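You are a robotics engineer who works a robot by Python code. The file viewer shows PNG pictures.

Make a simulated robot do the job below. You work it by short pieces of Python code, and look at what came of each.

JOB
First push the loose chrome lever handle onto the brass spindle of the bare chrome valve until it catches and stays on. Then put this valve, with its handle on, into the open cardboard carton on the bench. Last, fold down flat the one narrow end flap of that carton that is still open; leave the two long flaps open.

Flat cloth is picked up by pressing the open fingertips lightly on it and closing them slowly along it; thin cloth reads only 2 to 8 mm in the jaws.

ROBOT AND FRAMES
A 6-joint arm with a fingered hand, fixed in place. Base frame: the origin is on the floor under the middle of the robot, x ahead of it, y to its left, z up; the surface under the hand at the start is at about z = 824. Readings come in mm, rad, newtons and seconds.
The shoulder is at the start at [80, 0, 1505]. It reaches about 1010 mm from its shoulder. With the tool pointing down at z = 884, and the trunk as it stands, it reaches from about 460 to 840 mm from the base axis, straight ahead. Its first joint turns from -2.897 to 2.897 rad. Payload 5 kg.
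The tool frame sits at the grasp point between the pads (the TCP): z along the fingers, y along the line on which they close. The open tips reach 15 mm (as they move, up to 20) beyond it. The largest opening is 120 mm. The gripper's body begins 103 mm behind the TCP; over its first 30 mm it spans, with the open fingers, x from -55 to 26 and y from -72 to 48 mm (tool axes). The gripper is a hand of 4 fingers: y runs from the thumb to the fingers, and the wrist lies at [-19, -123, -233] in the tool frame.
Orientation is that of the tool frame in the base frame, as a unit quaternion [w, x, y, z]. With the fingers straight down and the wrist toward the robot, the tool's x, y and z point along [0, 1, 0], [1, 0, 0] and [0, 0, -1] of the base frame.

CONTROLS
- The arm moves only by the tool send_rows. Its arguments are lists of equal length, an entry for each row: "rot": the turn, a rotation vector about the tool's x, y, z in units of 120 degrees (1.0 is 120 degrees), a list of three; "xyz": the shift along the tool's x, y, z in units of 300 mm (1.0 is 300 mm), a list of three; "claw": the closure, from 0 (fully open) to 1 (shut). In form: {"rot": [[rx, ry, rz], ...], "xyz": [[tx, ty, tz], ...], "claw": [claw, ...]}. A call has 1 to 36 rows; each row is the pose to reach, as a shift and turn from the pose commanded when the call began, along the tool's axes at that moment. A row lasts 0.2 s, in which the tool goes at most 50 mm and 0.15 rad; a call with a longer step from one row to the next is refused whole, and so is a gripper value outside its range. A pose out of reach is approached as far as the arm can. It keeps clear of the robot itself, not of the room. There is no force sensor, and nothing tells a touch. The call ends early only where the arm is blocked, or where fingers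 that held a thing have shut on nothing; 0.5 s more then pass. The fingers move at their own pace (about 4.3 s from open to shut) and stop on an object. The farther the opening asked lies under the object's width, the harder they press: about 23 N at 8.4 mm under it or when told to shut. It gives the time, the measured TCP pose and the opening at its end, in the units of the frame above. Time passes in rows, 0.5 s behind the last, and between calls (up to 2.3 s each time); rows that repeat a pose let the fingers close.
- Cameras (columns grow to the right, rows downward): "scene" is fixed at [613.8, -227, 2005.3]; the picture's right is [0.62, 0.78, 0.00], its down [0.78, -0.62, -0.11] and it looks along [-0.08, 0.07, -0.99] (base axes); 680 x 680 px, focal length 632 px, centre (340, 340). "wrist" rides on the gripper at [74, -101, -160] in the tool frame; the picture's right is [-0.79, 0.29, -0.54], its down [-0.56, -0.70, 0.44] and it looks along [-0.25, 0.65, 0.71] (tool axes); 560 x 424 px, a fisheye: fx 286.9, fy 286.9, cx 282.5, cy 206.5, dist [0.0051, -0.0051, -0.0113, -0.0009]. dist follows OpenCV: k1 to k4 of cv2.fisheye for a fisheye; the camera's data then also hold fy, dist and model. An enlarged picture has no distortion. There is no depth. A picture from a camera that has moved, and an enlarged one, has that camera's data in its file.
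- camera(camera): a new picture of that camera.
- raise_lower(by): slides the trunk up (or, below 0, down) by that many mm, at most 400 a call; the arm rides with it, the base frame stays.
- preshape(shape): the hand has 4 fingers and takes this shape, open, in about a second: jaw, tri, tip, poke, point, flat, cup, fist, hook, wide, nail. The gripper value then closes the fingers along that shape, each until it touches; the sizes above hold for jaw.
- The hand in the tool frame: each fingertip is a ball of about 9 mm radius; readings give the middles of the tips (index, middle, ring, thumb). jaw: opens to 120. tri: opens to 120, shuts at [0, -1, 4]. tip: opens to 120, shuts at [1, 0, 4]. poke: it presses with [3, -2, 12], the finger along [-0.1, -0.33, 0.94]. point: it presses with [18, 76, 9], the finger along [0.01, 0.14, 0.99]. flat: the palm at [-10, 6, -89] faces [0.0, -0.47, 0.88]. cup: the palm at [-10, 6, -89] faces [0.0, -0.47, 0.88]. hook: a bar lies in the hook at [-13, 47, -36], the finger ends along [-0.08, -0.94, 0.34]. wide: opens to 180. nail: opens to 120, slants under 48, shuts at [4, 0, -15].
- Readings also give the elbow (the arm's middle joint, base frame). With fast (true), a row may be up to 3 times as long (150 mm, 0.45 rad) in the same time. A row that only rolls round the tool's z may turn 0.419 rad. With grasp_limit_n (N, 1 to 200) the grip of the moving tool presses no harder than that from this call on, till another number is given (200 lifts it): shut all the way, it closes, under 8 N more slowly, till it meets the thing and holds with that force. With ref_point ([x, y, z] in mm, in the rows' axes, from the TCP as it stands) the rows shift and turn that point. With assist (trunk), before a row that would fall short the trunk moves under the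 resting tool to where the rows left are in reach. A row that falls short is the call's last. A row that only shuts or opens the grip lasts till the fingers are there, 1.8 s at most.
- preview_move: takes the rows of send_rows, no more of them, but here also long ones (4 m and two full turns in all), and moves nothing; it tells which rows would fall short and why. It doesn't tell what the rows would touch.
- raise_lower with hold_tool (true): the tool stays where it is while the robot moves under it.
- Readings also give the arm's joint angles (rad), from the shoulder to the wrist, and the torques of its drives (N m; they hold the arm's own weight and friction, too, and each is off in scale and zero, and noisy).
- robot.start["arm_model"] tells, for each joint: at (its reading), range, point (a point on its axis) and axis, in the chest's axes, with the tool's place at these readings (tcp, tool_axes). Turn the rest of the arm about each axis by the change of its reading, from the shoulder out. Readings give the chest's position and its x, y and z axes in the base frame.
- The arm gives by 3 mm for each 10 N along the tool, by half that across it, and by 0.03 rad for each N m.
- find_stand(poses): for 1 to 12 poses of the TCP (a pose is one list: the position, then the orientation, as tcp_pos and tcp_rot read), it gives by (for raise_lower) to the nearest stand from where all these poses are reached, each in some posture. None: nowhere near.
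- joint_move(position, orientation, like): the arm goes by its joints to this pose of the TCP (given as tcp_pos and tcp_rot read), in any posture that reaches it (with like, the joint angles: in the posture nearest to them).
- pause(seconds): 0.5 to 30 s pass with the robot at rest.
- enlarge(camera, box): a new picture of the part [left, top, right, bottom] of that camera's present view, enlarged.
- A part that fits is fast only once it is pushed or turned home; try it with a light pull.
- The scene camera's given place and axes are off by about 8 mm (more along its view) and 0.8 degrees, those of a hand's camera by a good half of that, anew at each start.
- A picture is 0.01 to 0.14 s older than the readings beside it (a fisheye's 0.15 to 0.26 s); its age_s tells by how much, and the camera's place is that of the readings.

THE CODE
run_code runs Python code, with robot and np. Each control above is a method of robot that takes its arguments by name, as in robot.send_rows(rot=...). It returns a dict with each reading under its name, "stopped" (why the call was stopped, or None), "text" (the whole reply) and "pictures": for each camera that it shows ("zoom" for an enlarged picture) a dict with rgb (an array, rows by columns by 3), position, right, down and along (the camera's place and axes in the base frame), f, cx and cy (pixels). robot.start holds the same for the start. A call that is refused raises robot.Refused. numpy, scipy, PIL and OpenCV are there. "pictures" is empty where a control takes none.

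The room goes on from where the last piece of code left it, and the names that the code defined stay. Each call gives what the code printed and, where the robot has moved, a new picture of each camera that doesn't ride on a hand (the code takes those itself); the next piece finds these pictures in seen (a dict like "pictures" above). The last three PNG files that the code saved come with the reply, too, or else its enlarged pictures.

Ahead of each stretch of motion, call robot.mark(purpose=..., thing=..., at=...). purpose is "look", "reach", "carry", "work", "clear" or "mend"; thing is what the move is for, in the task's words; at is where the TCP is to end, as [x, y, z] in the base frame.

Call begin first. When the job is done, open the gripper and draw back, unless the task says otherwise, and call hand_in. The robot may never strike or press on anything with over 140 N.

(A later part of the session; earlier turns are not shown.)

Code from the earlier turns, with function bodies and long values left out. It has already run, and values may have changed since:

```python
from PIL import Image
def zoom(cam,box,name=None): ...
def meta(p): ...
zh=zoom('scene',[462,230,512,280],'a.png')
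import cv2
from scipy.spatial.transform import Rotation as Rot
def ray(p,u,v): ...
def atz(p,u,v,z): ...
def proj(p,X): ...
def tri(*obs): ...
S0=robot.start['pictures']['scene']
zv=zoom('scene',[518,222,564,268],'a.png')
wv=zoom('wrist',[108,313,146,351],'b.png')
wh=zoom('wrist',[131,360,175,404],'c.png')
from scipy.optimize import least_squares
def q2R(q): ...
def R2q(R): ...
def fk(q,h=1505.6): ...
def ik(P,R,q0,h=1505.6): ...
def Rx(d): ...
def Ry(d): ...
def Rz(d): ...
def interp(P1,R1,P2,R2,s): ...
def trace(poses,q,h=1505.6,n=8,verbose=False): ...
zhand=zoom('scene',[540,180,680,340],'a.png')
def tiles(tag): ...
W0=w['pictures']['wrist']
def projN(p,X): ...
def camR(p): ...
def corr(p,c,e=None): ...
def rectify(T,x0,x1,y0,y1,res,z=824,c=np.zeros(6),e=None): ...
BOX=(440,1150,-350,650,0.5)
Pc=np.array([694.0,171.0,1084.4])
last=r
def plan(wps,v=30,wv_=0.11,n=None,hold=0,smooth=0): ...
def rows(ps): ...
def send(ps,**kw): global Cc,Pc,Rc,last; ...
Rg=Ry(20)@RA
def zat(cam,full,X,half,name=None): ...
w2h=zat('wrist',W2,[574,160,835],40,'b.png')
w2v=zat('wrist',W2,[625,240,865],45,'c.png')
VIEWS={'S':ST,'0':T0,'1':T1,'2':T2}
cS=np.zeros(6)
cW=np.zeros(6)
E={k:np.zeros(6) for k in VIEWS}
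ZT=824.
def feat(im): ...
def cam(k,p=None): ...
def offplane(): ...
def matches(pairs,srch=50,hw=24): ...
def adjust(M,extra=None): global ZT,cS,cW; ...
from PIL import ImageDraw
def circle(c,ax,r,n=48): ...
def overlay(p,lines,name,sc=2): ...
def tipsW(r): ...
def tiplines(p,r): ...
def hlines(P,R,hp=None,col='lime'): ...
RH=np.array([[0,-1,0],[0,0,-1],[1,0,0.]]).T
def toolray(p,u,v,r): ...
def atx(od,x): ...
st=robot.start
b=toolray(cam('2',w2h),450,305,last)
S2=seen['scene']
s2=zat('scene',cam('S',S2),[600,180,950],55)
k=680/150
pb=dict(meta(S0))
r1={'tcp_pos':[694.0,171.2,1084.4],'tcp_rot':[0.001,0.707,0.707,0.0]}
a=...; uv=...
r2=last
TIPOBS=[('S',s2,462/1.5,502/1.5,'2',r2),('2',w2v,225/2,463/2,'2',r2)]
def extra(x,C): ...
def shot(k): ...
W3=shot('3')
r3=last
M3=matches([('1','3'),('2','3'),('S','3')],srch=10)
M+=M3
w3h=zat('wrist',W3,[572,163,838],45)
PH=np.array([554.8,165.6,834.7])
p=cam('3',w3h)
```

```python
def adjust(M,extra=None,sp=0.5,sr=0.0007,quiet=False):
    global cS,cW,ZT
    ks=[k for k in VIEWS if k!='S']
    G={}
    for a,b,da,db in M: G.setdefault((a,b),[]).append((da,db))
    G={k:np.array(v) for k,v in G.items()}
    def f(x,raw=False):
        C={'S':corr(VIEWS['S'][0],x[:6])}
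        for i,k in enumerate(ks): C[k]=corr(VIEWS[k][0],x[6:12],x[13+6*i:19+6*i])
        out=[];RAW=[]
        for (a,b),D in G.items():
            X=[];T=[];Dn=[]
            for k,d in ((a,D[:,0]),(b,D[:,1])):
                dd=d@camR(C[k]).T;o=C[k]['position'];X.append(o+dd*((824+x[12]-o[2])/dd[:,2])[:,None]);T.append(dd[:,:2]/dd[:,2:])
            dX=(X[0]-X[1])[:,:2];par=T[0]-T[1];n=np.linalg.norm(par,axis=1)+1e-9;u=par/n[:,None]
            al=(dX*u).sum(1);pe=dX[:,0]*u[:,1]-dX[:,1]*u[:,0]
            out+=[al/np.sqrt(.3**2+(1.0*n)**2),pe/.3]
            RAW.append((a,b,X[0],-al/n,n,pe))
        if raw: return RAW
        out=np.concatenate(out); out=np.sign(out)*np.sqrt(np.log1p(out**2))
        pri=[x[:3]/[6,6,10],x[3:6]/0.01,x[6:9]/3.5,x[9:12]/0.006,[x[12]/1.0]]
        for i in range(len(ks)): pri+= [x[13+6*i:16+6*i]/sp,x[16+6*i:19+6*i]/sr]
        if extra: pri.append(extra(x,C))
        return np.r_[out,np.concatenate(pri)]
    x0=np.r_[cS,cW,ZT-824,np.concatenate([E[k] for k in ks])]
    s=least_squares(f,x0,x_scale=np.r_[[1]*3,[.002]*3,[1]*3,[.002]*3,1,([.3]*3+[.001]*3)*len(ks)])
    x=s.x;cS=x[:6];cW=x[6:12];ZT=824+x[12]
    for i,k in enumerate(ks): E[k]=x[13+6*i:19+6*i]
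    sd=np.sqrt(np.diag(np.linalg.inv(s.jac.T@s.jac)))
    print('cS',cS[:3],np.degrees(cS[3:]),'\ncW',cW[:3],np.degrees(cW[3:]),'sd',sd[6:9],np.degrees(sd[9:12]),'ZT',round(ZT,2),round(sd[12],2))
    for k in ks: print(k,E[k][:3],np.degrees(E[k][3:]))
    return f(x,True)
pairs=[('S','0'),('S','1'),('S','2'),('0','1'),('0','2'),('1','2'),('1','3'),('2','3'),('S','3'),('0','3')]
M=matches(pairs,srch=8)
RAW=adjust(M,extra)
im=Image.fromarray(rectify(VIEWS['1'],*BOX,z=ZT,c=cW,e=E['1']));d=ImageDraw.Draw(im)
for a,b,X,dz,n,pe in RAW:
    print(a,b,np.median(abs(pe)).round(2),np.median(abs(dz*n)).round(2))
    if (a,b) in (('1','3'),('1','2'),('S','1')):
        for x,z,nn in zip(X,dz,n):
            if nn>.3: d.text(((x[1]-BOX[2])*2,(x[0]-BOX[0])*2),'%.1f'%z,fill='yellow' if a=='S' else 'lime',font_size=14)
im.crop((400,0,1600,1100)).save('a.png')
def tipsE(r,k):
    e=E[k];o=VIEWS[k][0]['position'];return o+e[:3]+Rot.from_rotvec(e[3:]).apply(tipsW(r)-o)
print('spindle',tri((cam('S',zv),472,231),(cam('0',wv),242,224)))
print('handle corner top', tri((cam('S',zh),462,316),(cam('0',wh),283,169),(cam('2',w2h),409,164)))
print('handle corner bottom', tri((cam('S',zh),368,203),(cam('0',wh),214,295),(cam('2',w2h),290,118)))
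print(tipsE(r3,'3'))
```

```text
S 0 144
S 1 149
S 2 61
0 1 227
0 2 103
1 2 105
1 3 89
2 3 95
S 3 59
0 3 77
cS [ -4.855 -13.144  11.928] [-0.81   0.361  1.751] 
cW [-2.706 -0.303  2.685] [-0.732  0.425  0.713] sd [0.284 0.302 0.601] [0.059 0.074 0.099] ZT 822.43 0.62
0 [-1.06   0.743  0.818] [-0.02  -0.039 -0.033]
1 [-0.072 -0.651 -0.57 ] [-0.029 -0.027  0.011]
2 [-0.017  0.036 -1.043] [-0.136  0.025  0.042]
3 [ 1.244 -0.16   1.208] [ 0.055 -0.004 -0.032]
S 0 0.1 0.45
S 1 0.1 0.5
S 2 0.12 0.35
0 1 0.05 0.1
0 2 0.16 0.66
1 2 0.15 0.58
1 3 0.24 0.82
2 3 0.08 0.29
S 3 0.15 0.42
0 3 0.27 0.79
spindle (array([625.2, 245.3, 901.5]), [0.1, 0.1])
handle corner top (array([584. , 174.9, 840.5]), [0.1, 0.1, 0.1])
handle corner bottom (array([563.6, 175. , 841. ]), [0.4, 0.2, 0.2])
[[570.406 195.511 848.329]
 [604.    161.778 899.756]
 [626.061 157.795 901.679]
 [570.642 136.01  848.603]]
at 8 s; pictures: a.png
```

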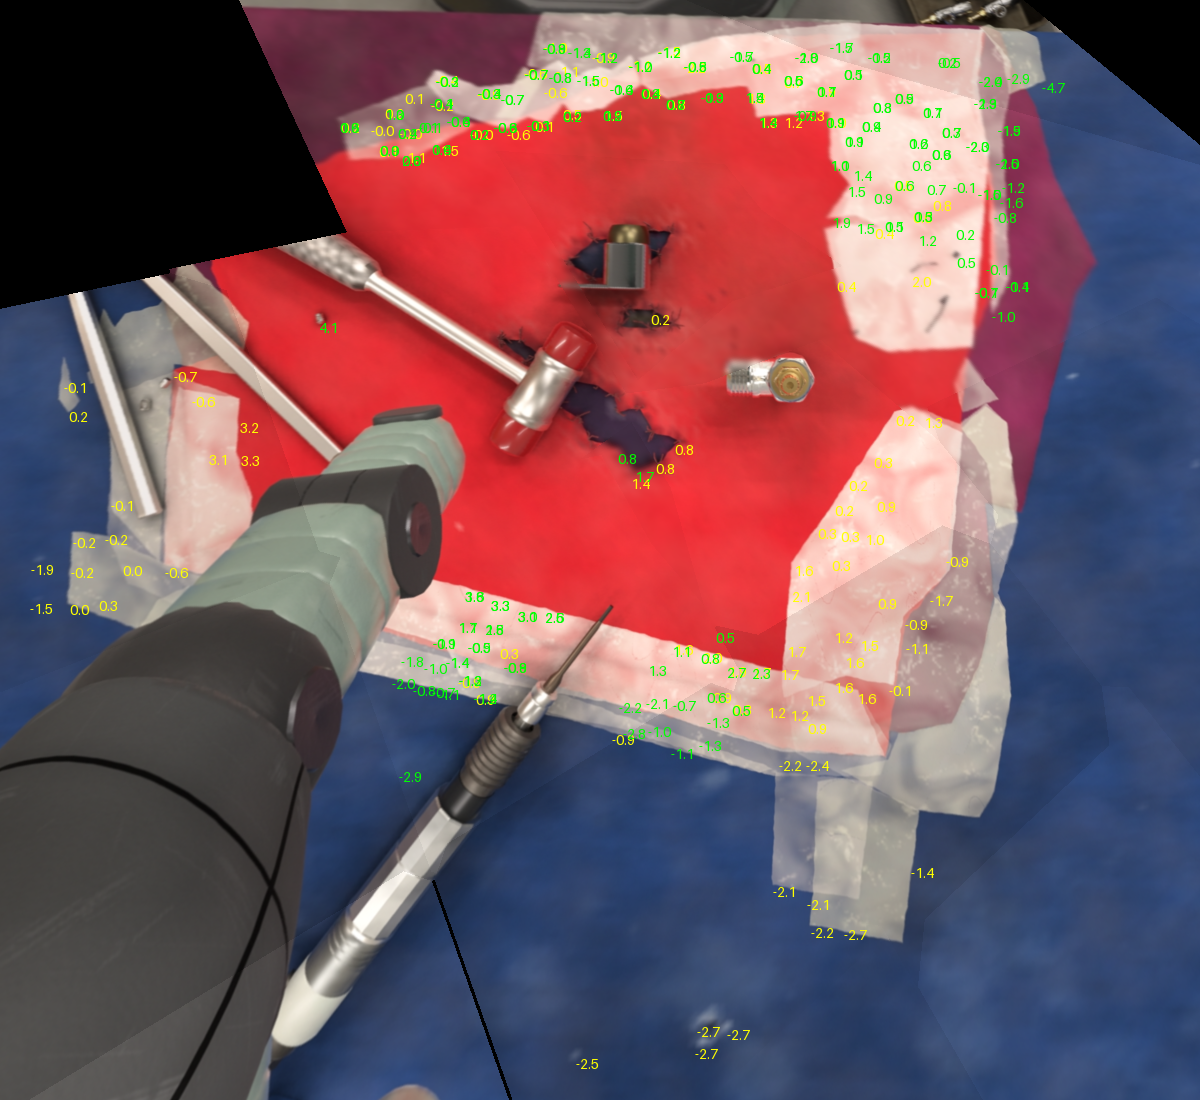

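```python
MATPOLY=np.array([(440,-110),(440,420),(700,390),(930,340),(930,220),(840,200),(800,-130)],np.float32)
def classify(M):
    sg=[]
    for a,b,da,db in M:
        c=cam(a);dd=camR(c)@da;X=c['position']+dd*(822-c['position'][2])/dd[2]
        sg.append(1.5 if cv2.pointPolygonTest(MATPOLY,(float(X[0]),float(X[1])),False)<0 else 25.)
    return sg
def adjust(M,extra=None,sp=0.45,sr=0.0007):
    global cS,cW,ZT
    ks=[k for k in VIEWS if k!='S']
    G={};SG={}
    for (a,b,da,db),s in zip(M,classify(M)): G.setdefault((a,b),[]).append((da,db));SG.setdefault((a,b),[]).append(s)
    G={k:np.array(v) for k,v in G.items()}
    def f(x,raw=False):
        C={'S':corr(VIEWS['S'][0],x[:6])}
        for i,k in enumerate(ks): C[k]=corr(VIEWS[k][0],x[6:12],x[13+6*i:19+6*i])
        out=[];RAW=[]
        for (a,b),D in G.items():
            X=[];T=[]
            for k,d in ((a,D[:,0]),(b,D[:,1])):
                dd=d@camR(C[k]).T;o=C[k]['position'];X.append(o+dd*((824+x[12]-o[2])/dd[:,2])[:,None]);T.append(dd[:,:2]/dd[:,2:])
            dX=(X[0]-X[1])[:,:2];par=T[0]-T[1];n=np.linalg.norm(par,axis=1)+1e-9;u=par/n[:,None]
            al=(dX*u).sum(1);pe=dX[:,0]*u[:,1]-dX[:,1]*u[:,0];sg=np.array(SG[a,b])
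            out+=[(al+(sg>2)*3*n)/np.sqrt(.3**2+(sg*n)**2),pe/.25]
            RAW.append((a,b,X[0],-al/n,n,pe))
        if raw: return RAW
        out=np.concatenate(out); out=np.sign(out)*np.sqrt(np.log1p(out**2))
        pri=[x[:3]/[6,6,10],x[3:6]/0.01,x[6:9]/3.5,x[9:12]/0.006,[(x[12]+4)/2.0]]
        for i in range(len(ks)): pri+= [x[13+6*i:16+6*i]/sp,x[16+6*i:19+6*i]/sr]
        if extra: pri.append(extra(x,C))
        return np.r_[out,np.concatenate(pri)]
    x0=np.r_[cS,cW,ZT-824,np.concatenate([E[k] for k in ks])]
    s=least_squares(f,x0,x_scale=np.r_[[1]*3,[.002]*3,[1]*3,[.002]*3,1,([.3]*3+[.001]*3)*len(ks)])
    x=s.x;cS=x[:6];cW=x[6:12];ZT=824+x[12]
    for i,k in enumerate(ks): E[k]=x[13+6*i:19+6*i]
    sd=np.sqrt(np.diag(np.linalg.inv(s.jac.T@s.jac)))
    print('cS',cS[:3],np.degrees(cS[3:]),'\ncW',cW[:3],np.degrees(cW[3:]),'sd',sd[6:9],np.degrees(sd[9:12]),'ZT',round(ZT,2),round(sd[12],2))
    for k in ks: print(k,E[k][:3],np.degrees(E[k][3:]))
    return f(x,True)
TIPOBS.append(('3',w3h,691/2,24/2,'3',r3))
RAW=adjust(M,extra)
for a,b,X,dz,n,pe in RAW: print(a,b,np.median(abs(pe)).round(2),end='; ')
print()
print('spindle',tri((cam('S',zv),472,231),(cam('0',wv),242,224)))
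print('handle corner top', tri((cam('S',zh),462,316),(cam('0',wh),283,169),(cam('2',w2h),409,164),(cam('3',w3h),401,194)))
print('handle corner bottom', tri((cam('S',zh),368,203),(cam('0',wh),214,295),(cam('2',w2h),290,118),(cam('3',w3h),254,133)))
print('thread', tri((cam('S',zh),93,316),(cam('0',wh),320,415),(cam('2',w2h),117,323),(cam('3',w3h),43,386)))
print(tipsE(r3,'3'))
```

```text
cS [-4.792 -0.614 10.135] [-0.381  0.421  0.945] 
cW [0.452 0.477 1.693] [-0.346 -0.315  0.329] sd [0.352 0.315 0.557] [0.074 0.1   0.11 ] ZT 818.83 0.69
0 [-0.486  0.533  0.881] [ 0.02  -0.024 -0.04 ]
1 [ 0.444 -0.009 -0.887] [-0.025  0.022  0.005]
2 [-0.389 -0.285 -1.134] [-0.048  0.007  0.043]
3 [ 0.452 -0.221  1.219] [ 0.044  0.014 -0.004]
S 0 0.1; S 1 0.12; S 2 0.1; 0 1 0.05; 0 2 0.15; 1 2 0.1; 1 3 0.18; 2 3 0.08; S 3 0.13; 0 3 0.24; 
spindle (array([623.9, 246. , 902.8]), [0.1, 0.1])
handle corner top (array([583.6, 175.3, 841.6]), [0.2, 0.1, 0.1, 0.3])
handle corner bottom (array([563.1, 175.1, 842.3]), [0.2, 0.3, 0.3, 0.2])
thread (array([550.3, 141.8, 823. ]), [0.2, 0.3, 0.2, 0.3])
[[569.492 195.422 848.312]
 [603.119 161.715 899.735]
 [625.182 157.743 901.652]
 [569.758 135.921 848.597]]
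at 8 s; pictures: none, as the robot has not moved
```

```python
for rr in (r2,r3):
    p,R,_=fk(rr['joint angles'],rr['chest position'][2]);print(p,rr['tcp_pos'],np.degrees(Rot.from_matrix(R@q2R(rr['tcp_rot']).T).as_rotvec()))
T=VIEWS['3']
sheet=Image.new('RGB',(6*200,5*200))
for i,t in enumerate(T):
    sheet.paste(Image.fromarray(t['rgb']).resize((200,200),Image.LANCZOS),((i//5)*200,(i%5)*200))
    print(i,t['rgb'].shape,t['f'],t['cx'],t['cy'],t.get('model'),t['position'],t['along'])
sheet.save('a.png')
```

```text
[593.708 160.08  927.458] [594.8, 160.5, 927.2] [-0.132 -0.11   0.005]
[570.718 165.819 851.755] [571.1, 165.9, 851.1] [-0.136 -0.201 -0.036]
0 (560, 560, 3) 340.3 729.6 729.6 None [ 556.6   65.2 1028.1] [-0.013  0.653 -0.757]
1 (560, 560, 3) 548.5 987.8 530.1 None [ 556.6   65.2 1028.1] [-0.013  0.653 -0.757]
2 (560, 560, 3) 694.0 1098.8 255.8 None [ 556.6   65.2 1028.1] [-0.013  0.653 -0.757]
3 (560, 560, 3) 284.5 609.9 -50.3 None [ 556.6   65.2 1028.1] [-0.013  0.653 -0.757]
4 (560, 560, 3) 352.5 755.7 -196.1 None [ 556.6   65.2 1028.1] [-0.013  0.653 -0.757]
5 (560, 560, 3) 820.2 852.0 916.5 None [ 556.6   65.2 1028.1] [-0.013  0.653 -0.757]
6 (560, 560, 3) 1133.7 957.7 654.9 None [ 556.6   65.2 1028.1] [-0.013  0.653 -0.757]
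7 (560, 560, 3) 1278.4 1006.7 247.3 None [ 556.6   65.2 1028.1] [-0.013  0.653 -0.757]
8 (560, 560, 3) 1100.0 946.9 -144.1 None [ 556.6   65.2 1028.1] [-0.013  0.653 -0.757]
9 (560, 560, 3) 753.0 823.0 -363.9 None [ 556.6   65.2 1028.1] [-0.013  0.653 -0.757]
10 (560, 560, 3) 1102.9 525.2 1020.2 None [ 556.6   65.2 1028.1] [-0.013  0.653 -0.757]
11 (560, 560, 3) 1506.9 570.9 720.7 None [ 556.6   65.2 1028.1] [-0.013  0.653 -0.757]
12 (560, 560, 3) 1640.4 580.1 242.9 None [ 556.6   65.2 1028.1] [-0.013  0.653 -0.757]
13 (560, 560, 3) 1460.1 565.8 -218.3 None [ 556.6   65.2 1028.1] [-0.013  0.653 -0.757]
14 (560, 560, 3) 1036.5 517.0 -479.9 None [ 556.6   65.2 1028.1] [-0.013  0.653 -0.757]
15 (560, 560, 3) 1119.2 65.4 1027.0 None [ 556.6   65.2 1028.1] [-0.013  0.653 -0.757]
16 (560, 560, 3) 1518.2 28.0 721.9 None [ 556.6   65.2 1028.1] [-0.013  0.653 -0.757]
17 (560, 560, 3) 1653.7 20.3 243.1 None [ 556.6   65.2 1028.1] [-0.013  0.653 -0.757]
18 (560, 560, 3) 1472.4 32.2 -220.1 None [ 556.6   65.2 1028.1] [-0.013  0.653 -0.757]
19 (560, 560, 3) 1052.6 72.4 -487.4 None [ 556.6   65.2 1028.1] [-0.013  0.653 -0.757]
20 (560, 560, 3) 847.5 -274.2 926.4 None [ 556.6   65.2 1028.1] [-0.013  0.653 -0.757]
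21 (560, 560, 3) 1171.7 -379.3 662.1 None [ 556.6   65.2 1028.1] [-0.013  0.653 -0.757]
22 (560, 560, 3) 1314.1 -423.5 246.7 None [ 556.6   65.2 1028.1] [-0.013  0.653 -0.757]
23 (560, 560, 3) 1140.0 -370.6 -153.5 None [ 556.6   65.2 1028.1] [-0.013  0.653 -0.757]
24 (560, 560, 3) 779.9 -246.8 -374.7 None [ 556.6   65.2 1028.1] [-0.013  0.653 -0.757]
25 (560, 560, 3) 338.8 -166.8 726.4 None [ 556.6   65.2 1028.1] [-0.013  0.653 -0.757]
26 (560, 560, 3) 595.8 -442.0 541.3 None [ 556.6   65.2 1028.1] [-0.013  0.653 -0.757]
27 (560, 560, 3) 742.5 -548.3 254.8 None [ 556.6   65.2 1028.1] [-0.013  0.653 -0.757]
28 (560, 560, 3) 562.4 -419.0 -9.6 None [ 556.6   65.2 1028.1] [-0.013  0.653 -0.757]
29 (560, 560, 3) 350.7 -192.3 -192.3 None [ 556.6   65.2 1028.1] [-0.013  0.653 -0.757]
at 8 s; pictures: a.png
```

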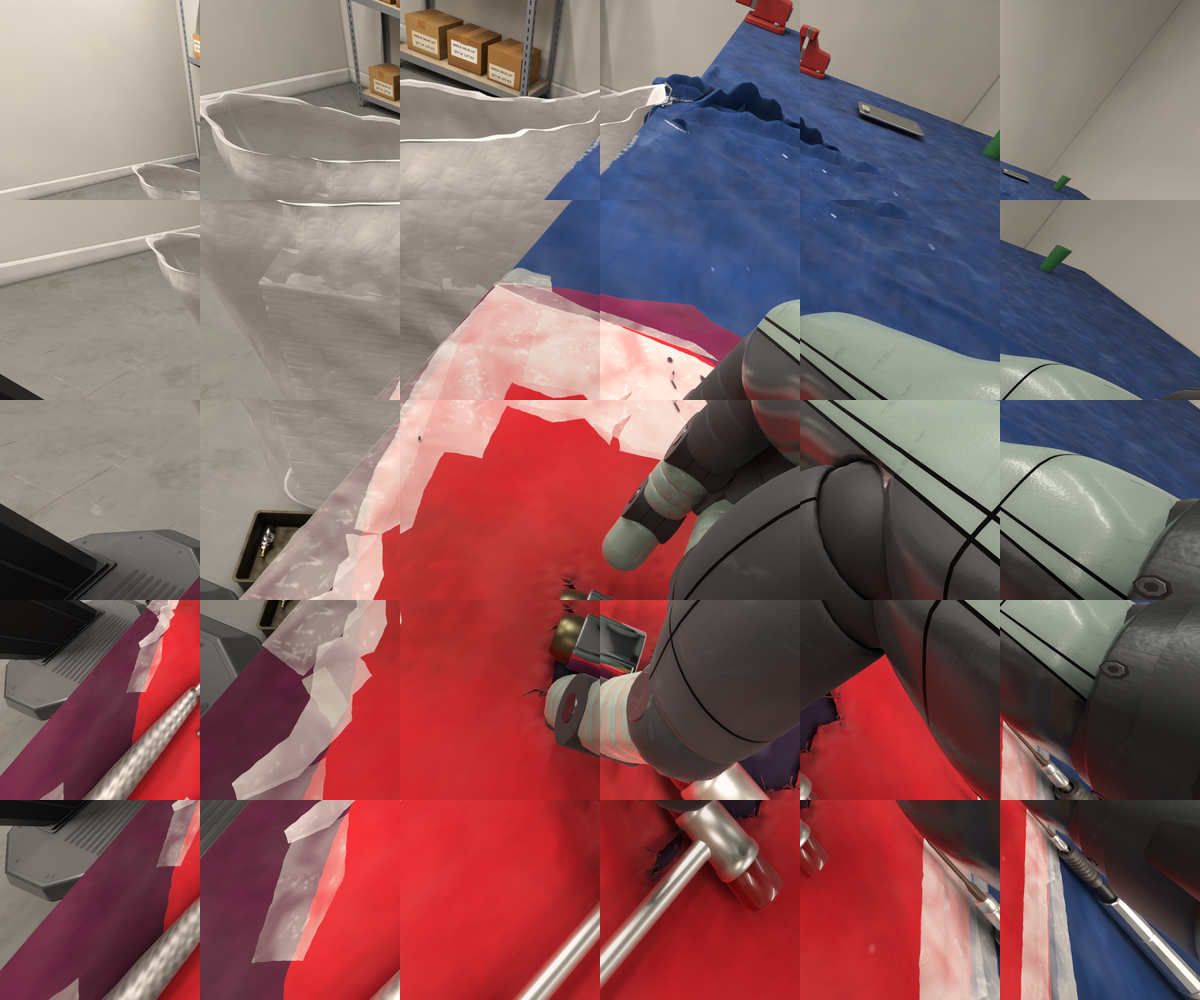

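```python
def warp_to(src,dst,off):
    H,Wd=dst['rgb'].shape[:2];u,v=np.meshgrid(np.arange(Wd)+off,np.arange(H)+off)
    x=(u-dst['cx'])/dst['f'];y=(v-dst['cy'])/dst['f']
    return cv2.remap(src['rgb'],(x*src['f']+src['cx']-off).astype(np.float32),(y*src['f']+src['cy']-off).astype(np.float32),cv2.INTER_CUBIC)
big=zoom('wrist',[130,100,430,400]);sbig=zoom('scene',[300,150,600,450]);ssm=zoom('scene',[340,270,440,370])
for s_,d_ in ((big,w3h),(sbig,ssm)):
  for off in (0,0.5):
    a=cv2.cvtColor(warp_to(s_,d_,off),cv2.COLOR_RGB2GRAY).astype(np.float32);b=cv2.GaussianBlur(cv2.cvtColor(d_['rgb'],cv2.COLOR_RGB2GRAY).astype(np.float32),(0,0),2)
    wm=np.eye(2,3,dtype=np.float32);cc,wm=cv2.findTransformECC(b,a,wm,cv2.MOTION_TRANSLATION)
    print(off,d_['f']/s_['f'],wm[:,2],cc)
```

```text
0 4.135824286796264 [-0.829 -1.526] 0.9920032242831
0.5 4.135824286796264 [0.735 0.046] 0.9919557926295106
0 2.9999302552657277 [-1.    -1.066] 0.9907893457239433
0.5 2.9999302552657277 [-0.065 -0.103] 0.9909415069601638
at 8 s; pictures: 168_zoom.png, 169_zoom.png, 170_zoom.png
```

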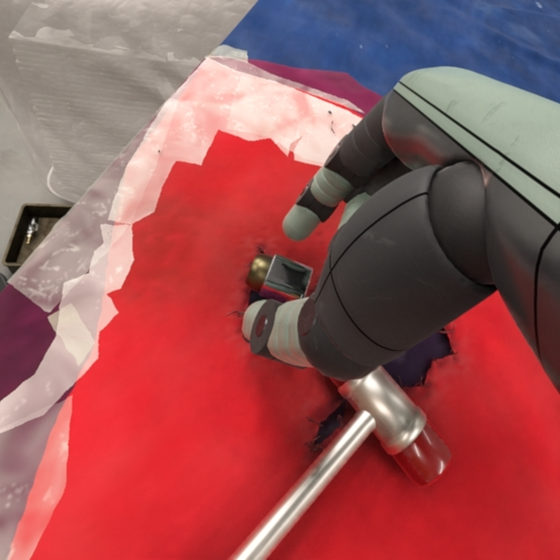

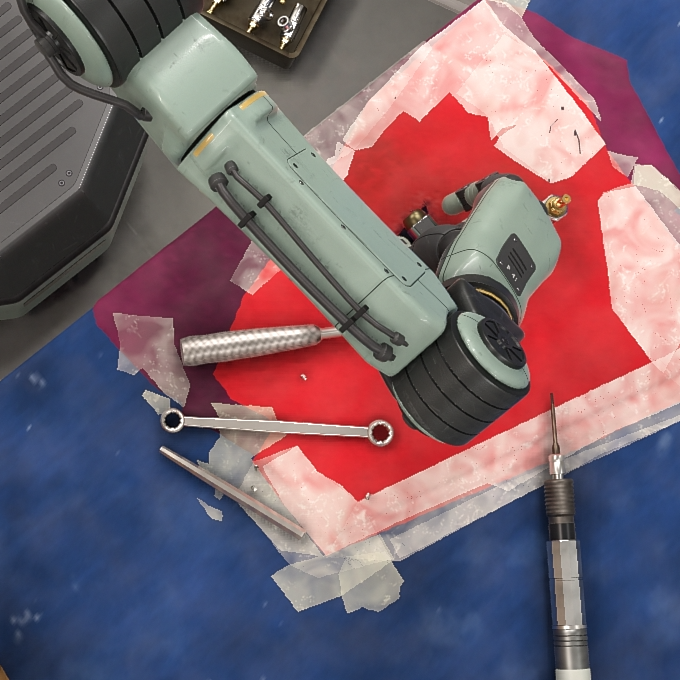

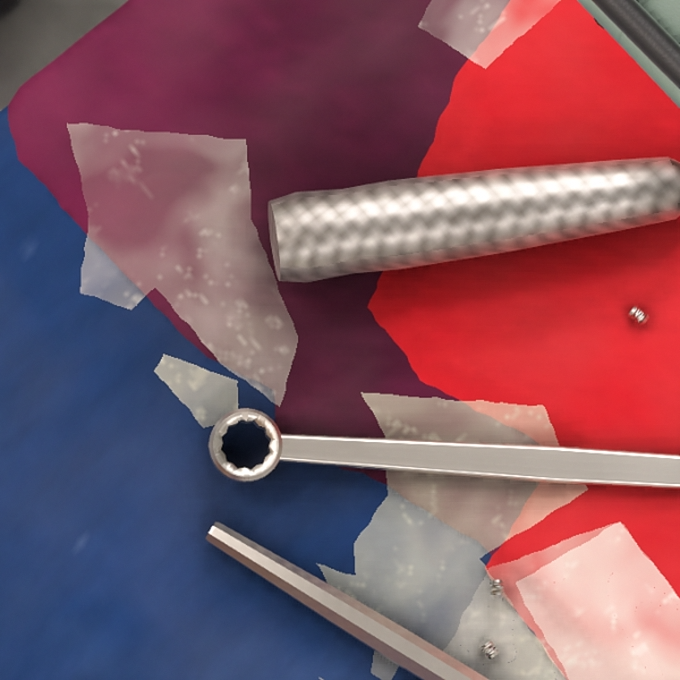

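```python
def rectify(T,x0,x1,y0,y1,res,z=824,c=np.zeros(6),e=None):
    xs=np.arange(x0,x1,res);ys=np.arange(y0,y1,res)
    G=np.stack(list(np.meshgrid(xs,ys,indexing='ij'))+[np.full((len(xs),len(ys)),z)],-1).astype(float)
    out=np.zeros(G.shape[:2]+(3,),np.uint8)
    q=corr(T[0],c,e);X=G-q['position'];d=X@q['along'];x=X@q['right']/d;y=X@q['down']/d
    for t in sorted(T,key=lambda t:t['f']):
        if t['f']<650: continue
        u=t['cx']+t['f']*x;v=t['cy']+t['f']*y;H,Wd=t['rgb'].shape[:2]
        ok=(np.minimum(np.minimum(u,Wd-u),np.minimum(v,H-v))>=0)&(d>0)
        if not ok.any(): continue
        im=cv2.remap(cv2.GaussianBlur(t['rgb'],(0,0),.8),(u-.5).astype(np.float32),(v-.5).astype(np.float32),cv2.INTER_LINEAR,borderMode=cv2.BORDER_REPLICATE)
        out[ok]=im[ok]
    return out
ZT=822;M=matches(pairs,srch=12)
RAW=adjust(M,extra)
for a,b,X,dz,n,pe in RAW: print(a,b,np.median(abs(pe)).round(2),end='; ')
print()
print('spindle',tri((cam('S',zv),472,231),(cam('0',wv),242,224)))
print('handle corner top', tri((cam('S',zh),462,316),(cam('0',wh),283,169),(cam('2',w2h),409,164),(cam('3',w3h),401,194)))
print('handle corner bottom', tri((cam('S',zh),368,203),(cam('0',wh),214,295),(cam('2',w2h),290,118),(cam('3',w3h),254,133)))
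print('thread', tri((cam('S',zh),93,316),(cam('0',wh),320,415),(cam('2',w2h),117,323),(cam('3',w3h),43,386)))
print(tipsE(r3,'3'))
```

```text
S 0 155
S 1 138
S 2 100
0 1 171
0 2 53
1 2 30
1 3 7
2 3 87
S 3 72
0 3 30
cS [-2.843  0.178  9.821] [-0.347  0.327  0.919] 
cW [0.474 0.369 1.928] [-0.375 -0.34   0.276] sd [0.376 0.332 0.586] [0.081 0.105 0.117] ZT 818.7 0.77
0 [-0.365  0.552  0.879] [ 0.029 -0.018 -0.029]
1 [ 0.465  0.003 -0.876] [-0.015  0.023  0.012]
2 [-0.431 -0.305 -1.141] [-0.035  0.01   0.036]
3 [ 0.341 -0.238  1.223] [ 0.033 -0.005 -0.012]
S 0 0.07; S 1 0.08; S 2 0.13; 0 1 0.05; 0 2 0.12; 1 2 0.05; 1 3 0.11; 2 3 0.07; S 3 0.09; 0 3 0.07; 
spindle (array([623.9, 245.9, 903. ]), [0.1, 0.1])
handle corner top (array([583.5, 175.2, 841.8]), [0.2, 0.1, 0.1, 0.2])
handle corner bottom (array([563. , 175. , 842.5]), [0.2, 0.2, 0.3, 0.1])
thread (array([550.3, 141.7, 823.3]), [0.1, 0.3, 0.1, 0.3])
[[569.458 195.37  848.296]
 [603.064 161.668 899.736]
 [625.126 157.693 901.661]
 [569.716 135.869 848.592]]
at 8 s; pictures: none, as the robot has not moved
```

```python
Pg=Pc+np.array([-0.2,0.5,-13.5])
ps=plan([(Pg,Rg,0.72)],n=4,hold=1)+[(Pg,Rg,1.0)]*2
r=send(ps);r4=r
W4=shot('4')
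w4h=zat('wrist',W4,[572,163,838],45)
PH=np.array([553.5,166.1,834.3])
p=cam('4',w4h);overlay(p,hlines(PH,RH)+tiplines(p,last),'a.png');print(tipsW(last))
```

```text
time_s: 10.9
tcp_pos: [570.2, 166.2, 839.9]
tcp_rot: [-0.174, 0.001, 0.985, -0.003]
gripper_width: 14.9
shape: tip
fingertips: [[1.7, 12.8, 5.4], [-10.6, -4.2, -64.6], [-33.2, -6.9, -73.1], [1.7, -19.6, 3.8]]
joint angles: [-0.075, 0.572, 0.0, 0.96, 0.681, -1.773, -1.318]
joint torques: [-2.83, 17.63, 0.15, 5.3, 0.87, 0.03, -0.37]
elbow: [332.0, 18.9, 1103.3]
joints allow a turn about the tool's z of: [2.967, -0.349]
trunk travel left (down, up): [-704.0, 136.0]
chest position: [-1.5, -1.2, 1425.1]
chest axes: [[1.0, -0.0001, 0.0007], [0.0001, 1.0, 0.0005], [-0.0007, -0.0005, 1.0]]
stopped None
cmd [570.1 166.6 837.5] err [ 0.1 -0.4  2.4] rot err deg [-0.36  0.04 -0.05]
[[566.765 178.975 835.329]
 [602.287 162.327 896.984]
 [626.429 159.606 897.243]
 [567.283 146.584 837.035]]
at 11 s; pictures: scene, a.png
```

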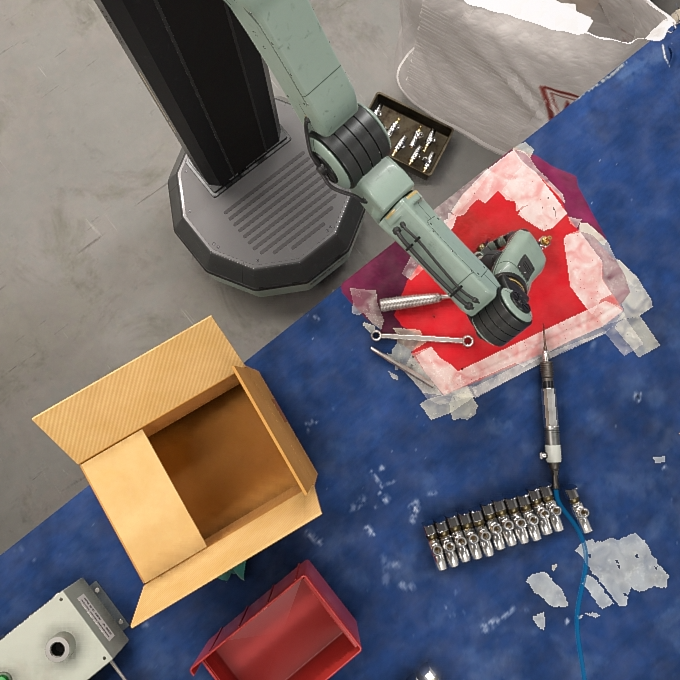

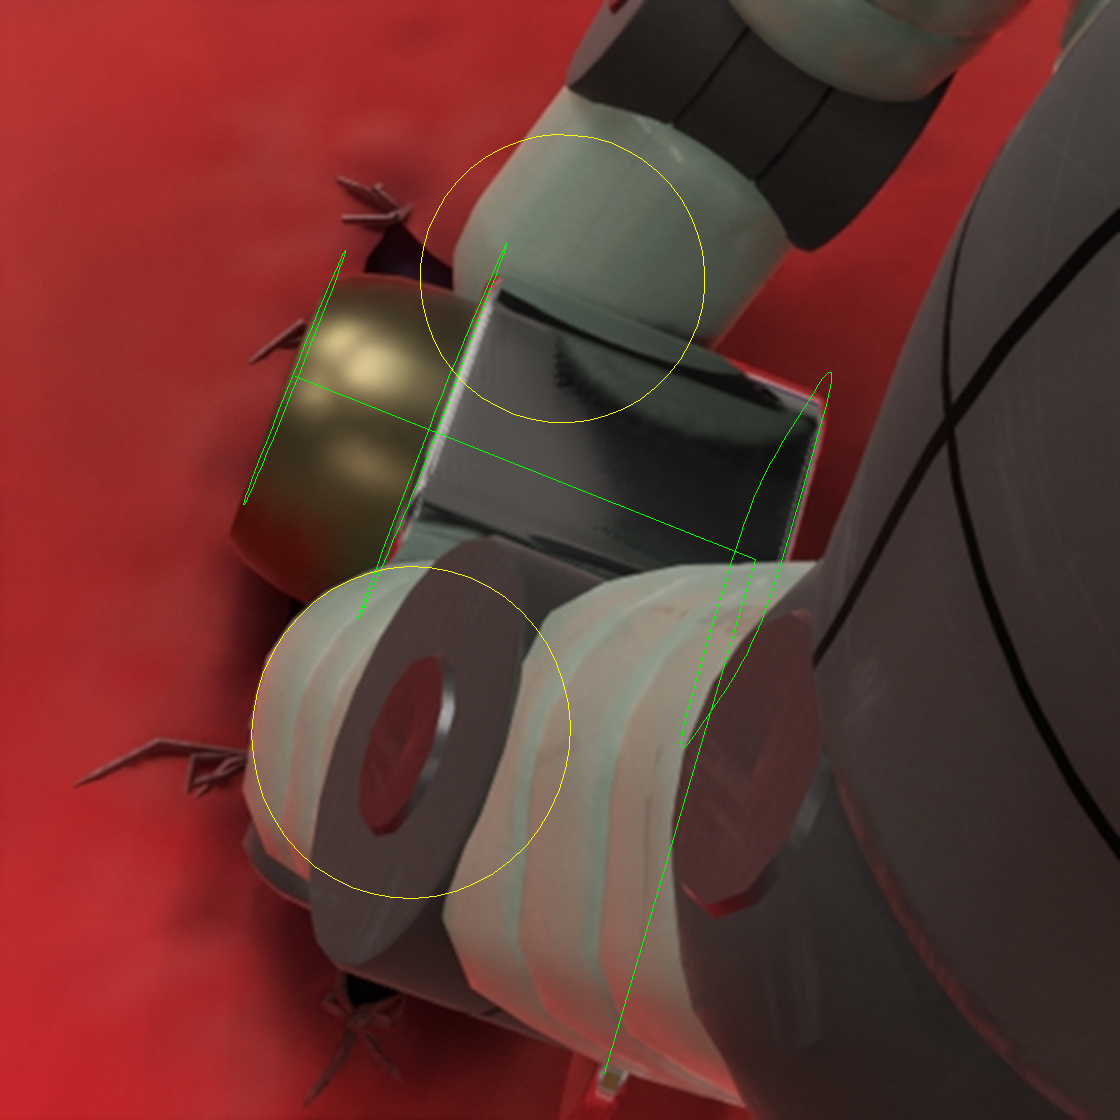

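```python
Ri=Ry(-90)@Rg
ps=plan([([571,165,895],Rg,1),([590,195,948],Ry(-45)@Rg,1),([618.3,247.6,940],Ri,1)],v=22,wv_=0.11,smooth=1.5)
pv=robot.preview_move(**rows(ps));print(len(ps),pv['text'])
if 'every row is in reach' in pv['text']:
    robot.mark(purpose='carry',thing='chrome lever handle to the brass spindle',at=[618,248,925])
    r=send(ps);r5=r
    W5=shot('5')
    Image.fromarray(W5['rgb']).resize((1120,848),Image.LANCZOS).save('a.png')
    w5h=zat('wrist',W5,[624,246,915],60)
    SP=np.array([623.9,245.9,903.0])
    def vlines(S,col='cyan'):
        return [(circle(S,[0,0,1],3.8),col),(np.array([S,[S[0],S[1],824]]),col),(circle([S[0],S[1],824],[0,0,1],10),col)]
    R4=q2R(r4['tcp_rot']);HT=(R4.T@(np.array([553.2,164.5,834.3])-r4['tcp_pos']),R4.T@RH)
    def hw(r): R=q2R(r['tcp_rot']);return np.array(r['tcp_pos'])+R@HT[0],R@HT[1]
    p=cam('5',w5h);overlay(p,hlines(*hw(r))+tiplines(p,last)+vlines(SP),'b.png')
    s5=zat('scene',cam('S',S0),[624,240,930],40)
    p=cam('S',s5);overlay(p,hlines(*hw(r))+tiplines(p,last)+vlines(SP),'c.png',1.6)
```

```text
19 every row is in reach
fingertips at the last pose, as now bent (base frame): [[622.0, 261.0, 936.0], [562.0, 244.0, 972.0], [561.0, 241.0, 996.0], [620.0, 228.0, 937.0]]
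time_s: 15.2
tcp_pos: [618.6, 248.3, 938.8]
tcp_rot: [0.573, -0.001, 0.819, 0.0]
gripper_width: 14.0
shape: tip
fingertips: [[1.6, 15.2, 5.1], [-10.8, -1.7, -70.4], [-34.0, -5.0, -78.3], [3.0, -19.8, 4.2]]
joint angles: [-0.365, -0.077, 0.0, 1.826, 0.593, -0.553, -1.967]
joint torques: [-0.37, 11.35, 0.84, 11.09, 0.56, 1.3, 0.04]
elbow: [85.5, 4.8, 1016.2]
joints allow a turn about the tool's z of: [0.349, -2.443]
trunk travel left (down, up): [-704.0, 136.0]
chest position: [1.1, -0.0, 1425.6]
chest axes: [[1.0, 0.0, -0.0001], [0.0, 1.0, 0.0], [0.0001, 0.0, 1.0]]
stopped None
cmd [618.3 247.6 940. ] err [ 0.3  0.7 -1.2] rot err deg [-0.07  0.04  0.09]
at 15 s; pictures: scene, a.png, b.png, c.png
```

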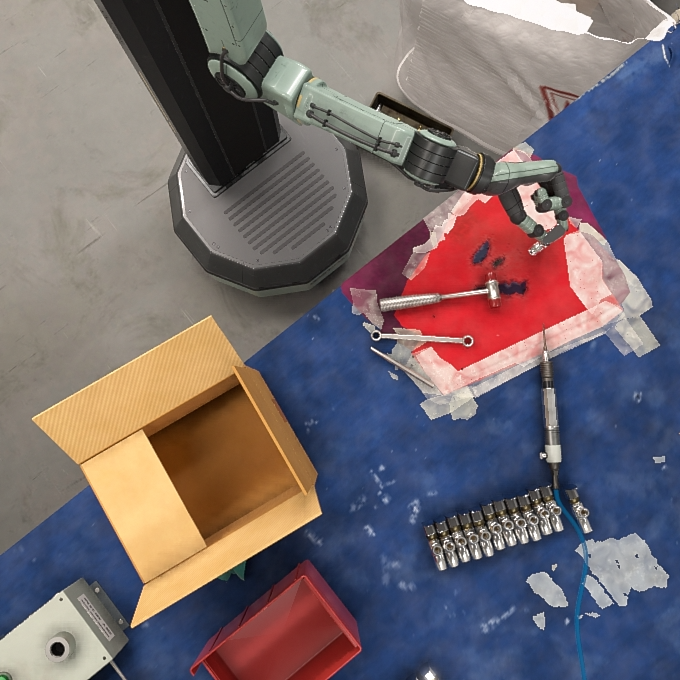

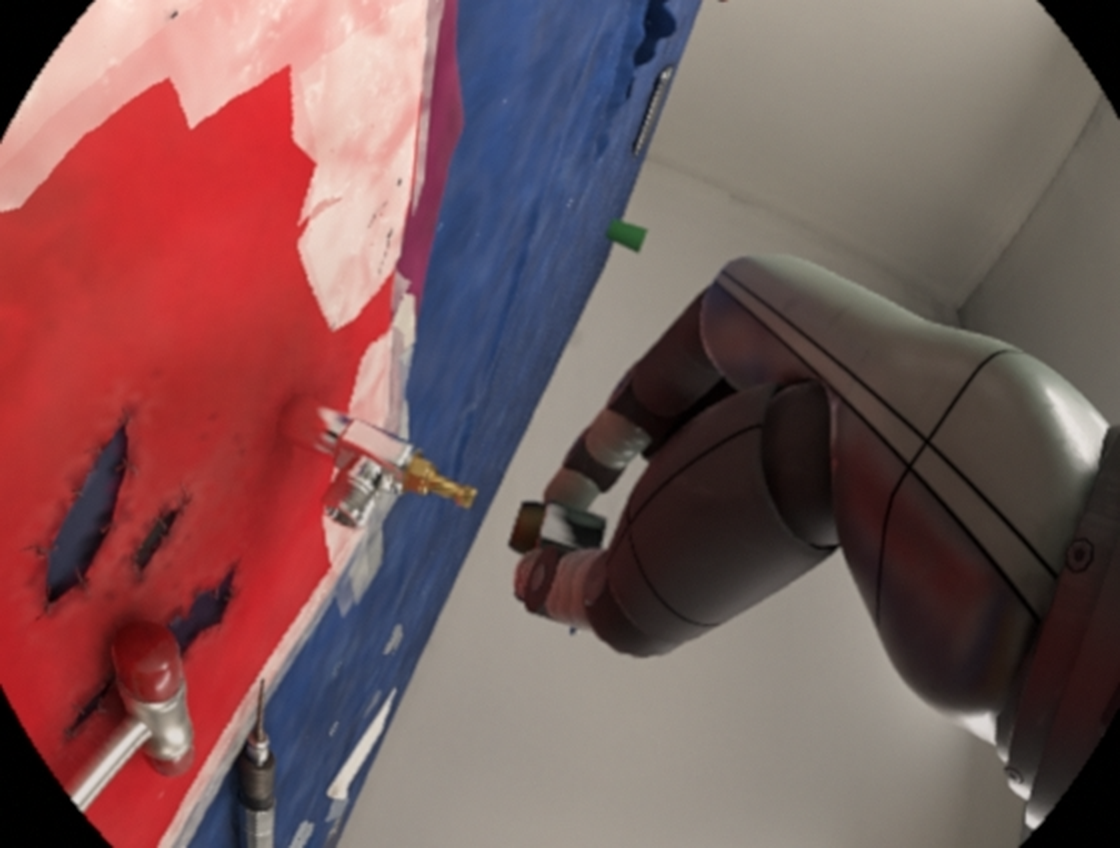

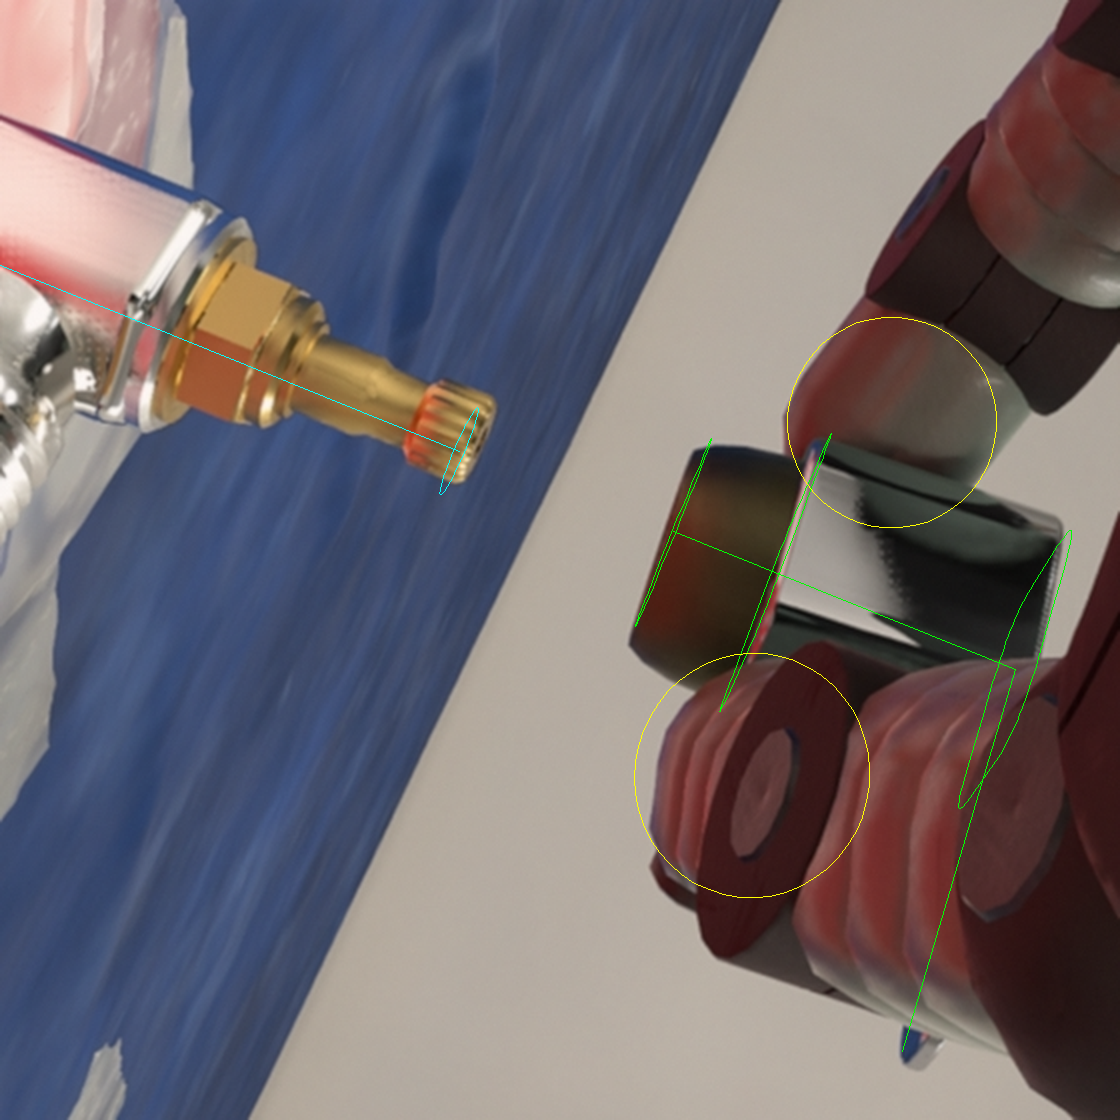

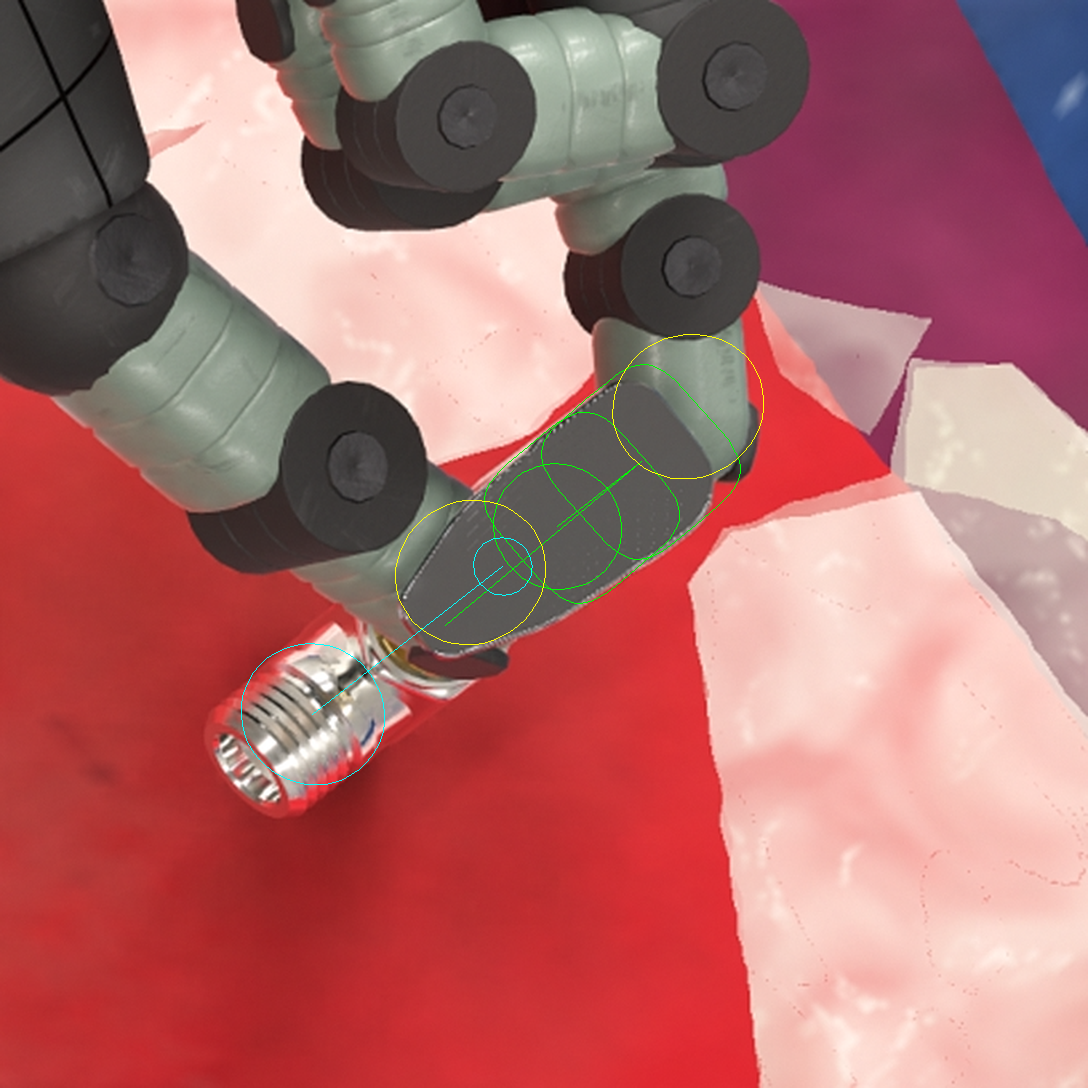

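```python
w5b=zat('wrist',W5,[624,246,915],60);print(meta(w5b),meta(w5h))
a=cv2.cvtColor(w5h['rgb'],cv2.COLOR_RGB2GRAY).astype(np.float32)[50:300,:280];b=cv2.cvtColor(w5b['rgb'],cv2.COLOR_RGB2GRAY).astype(np.float32)[50:300,:280]
wm=np.eye(2,3,dtype=np.float32);print(cv2.findTransformECC(b,a,wm,cv2.MOTION_TRANSLATION))
zs=ZT;ZT=824
M5=matches([('3','5'),('2','5'),('S','5'),('3','4'),('S','4'),('2','4')],srch=30);ZT=zs
Image.fromarray(rectify(VIEWS['5'],460,760,50,400,0.35,z=824,c=cW,e=E['5'])).save('a.png')
Image.fromarray(rectify(VIEWS['S'],460,760,50,400,0.35,z=824,c=cS,e=E['S'])).save('b.png')
```

```text
{'position': array([441.7, 146.7, 925. ]), 'right': array([-0.24 ,  0.291,  0.926]), 'down': array([ 0.608, -0.699,  0.377]), 'along': array([ 0.757,  0.653, -0.009]), 'f': 1227.0, 'cx': 438.9, 'cy': 32.9, 'age_s': 0.21} {'position': array([441.7, 146.7, 925. ]), 'right': array([-0.24 ,  0.291,  0.926]), 'down': array([ 0.608, -0.699,  0.377]), 'along': array([ 0.757,  0.653, -0.009]), 'f': 1227.0, 'cx': 438.9, 'cy': 32.9, 'age_s': 0.21}
(0.9999678010441935, array([[ 1.   ,  0.   , -0.002],
       [ 0.   ,  1.   ,  0.   ]], dtype=float32))
3 5 29
2 5 43
S 5 61
3 4 100
S 4 70
2 4 82
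at 15 s; pictures: a.png, b.png
```

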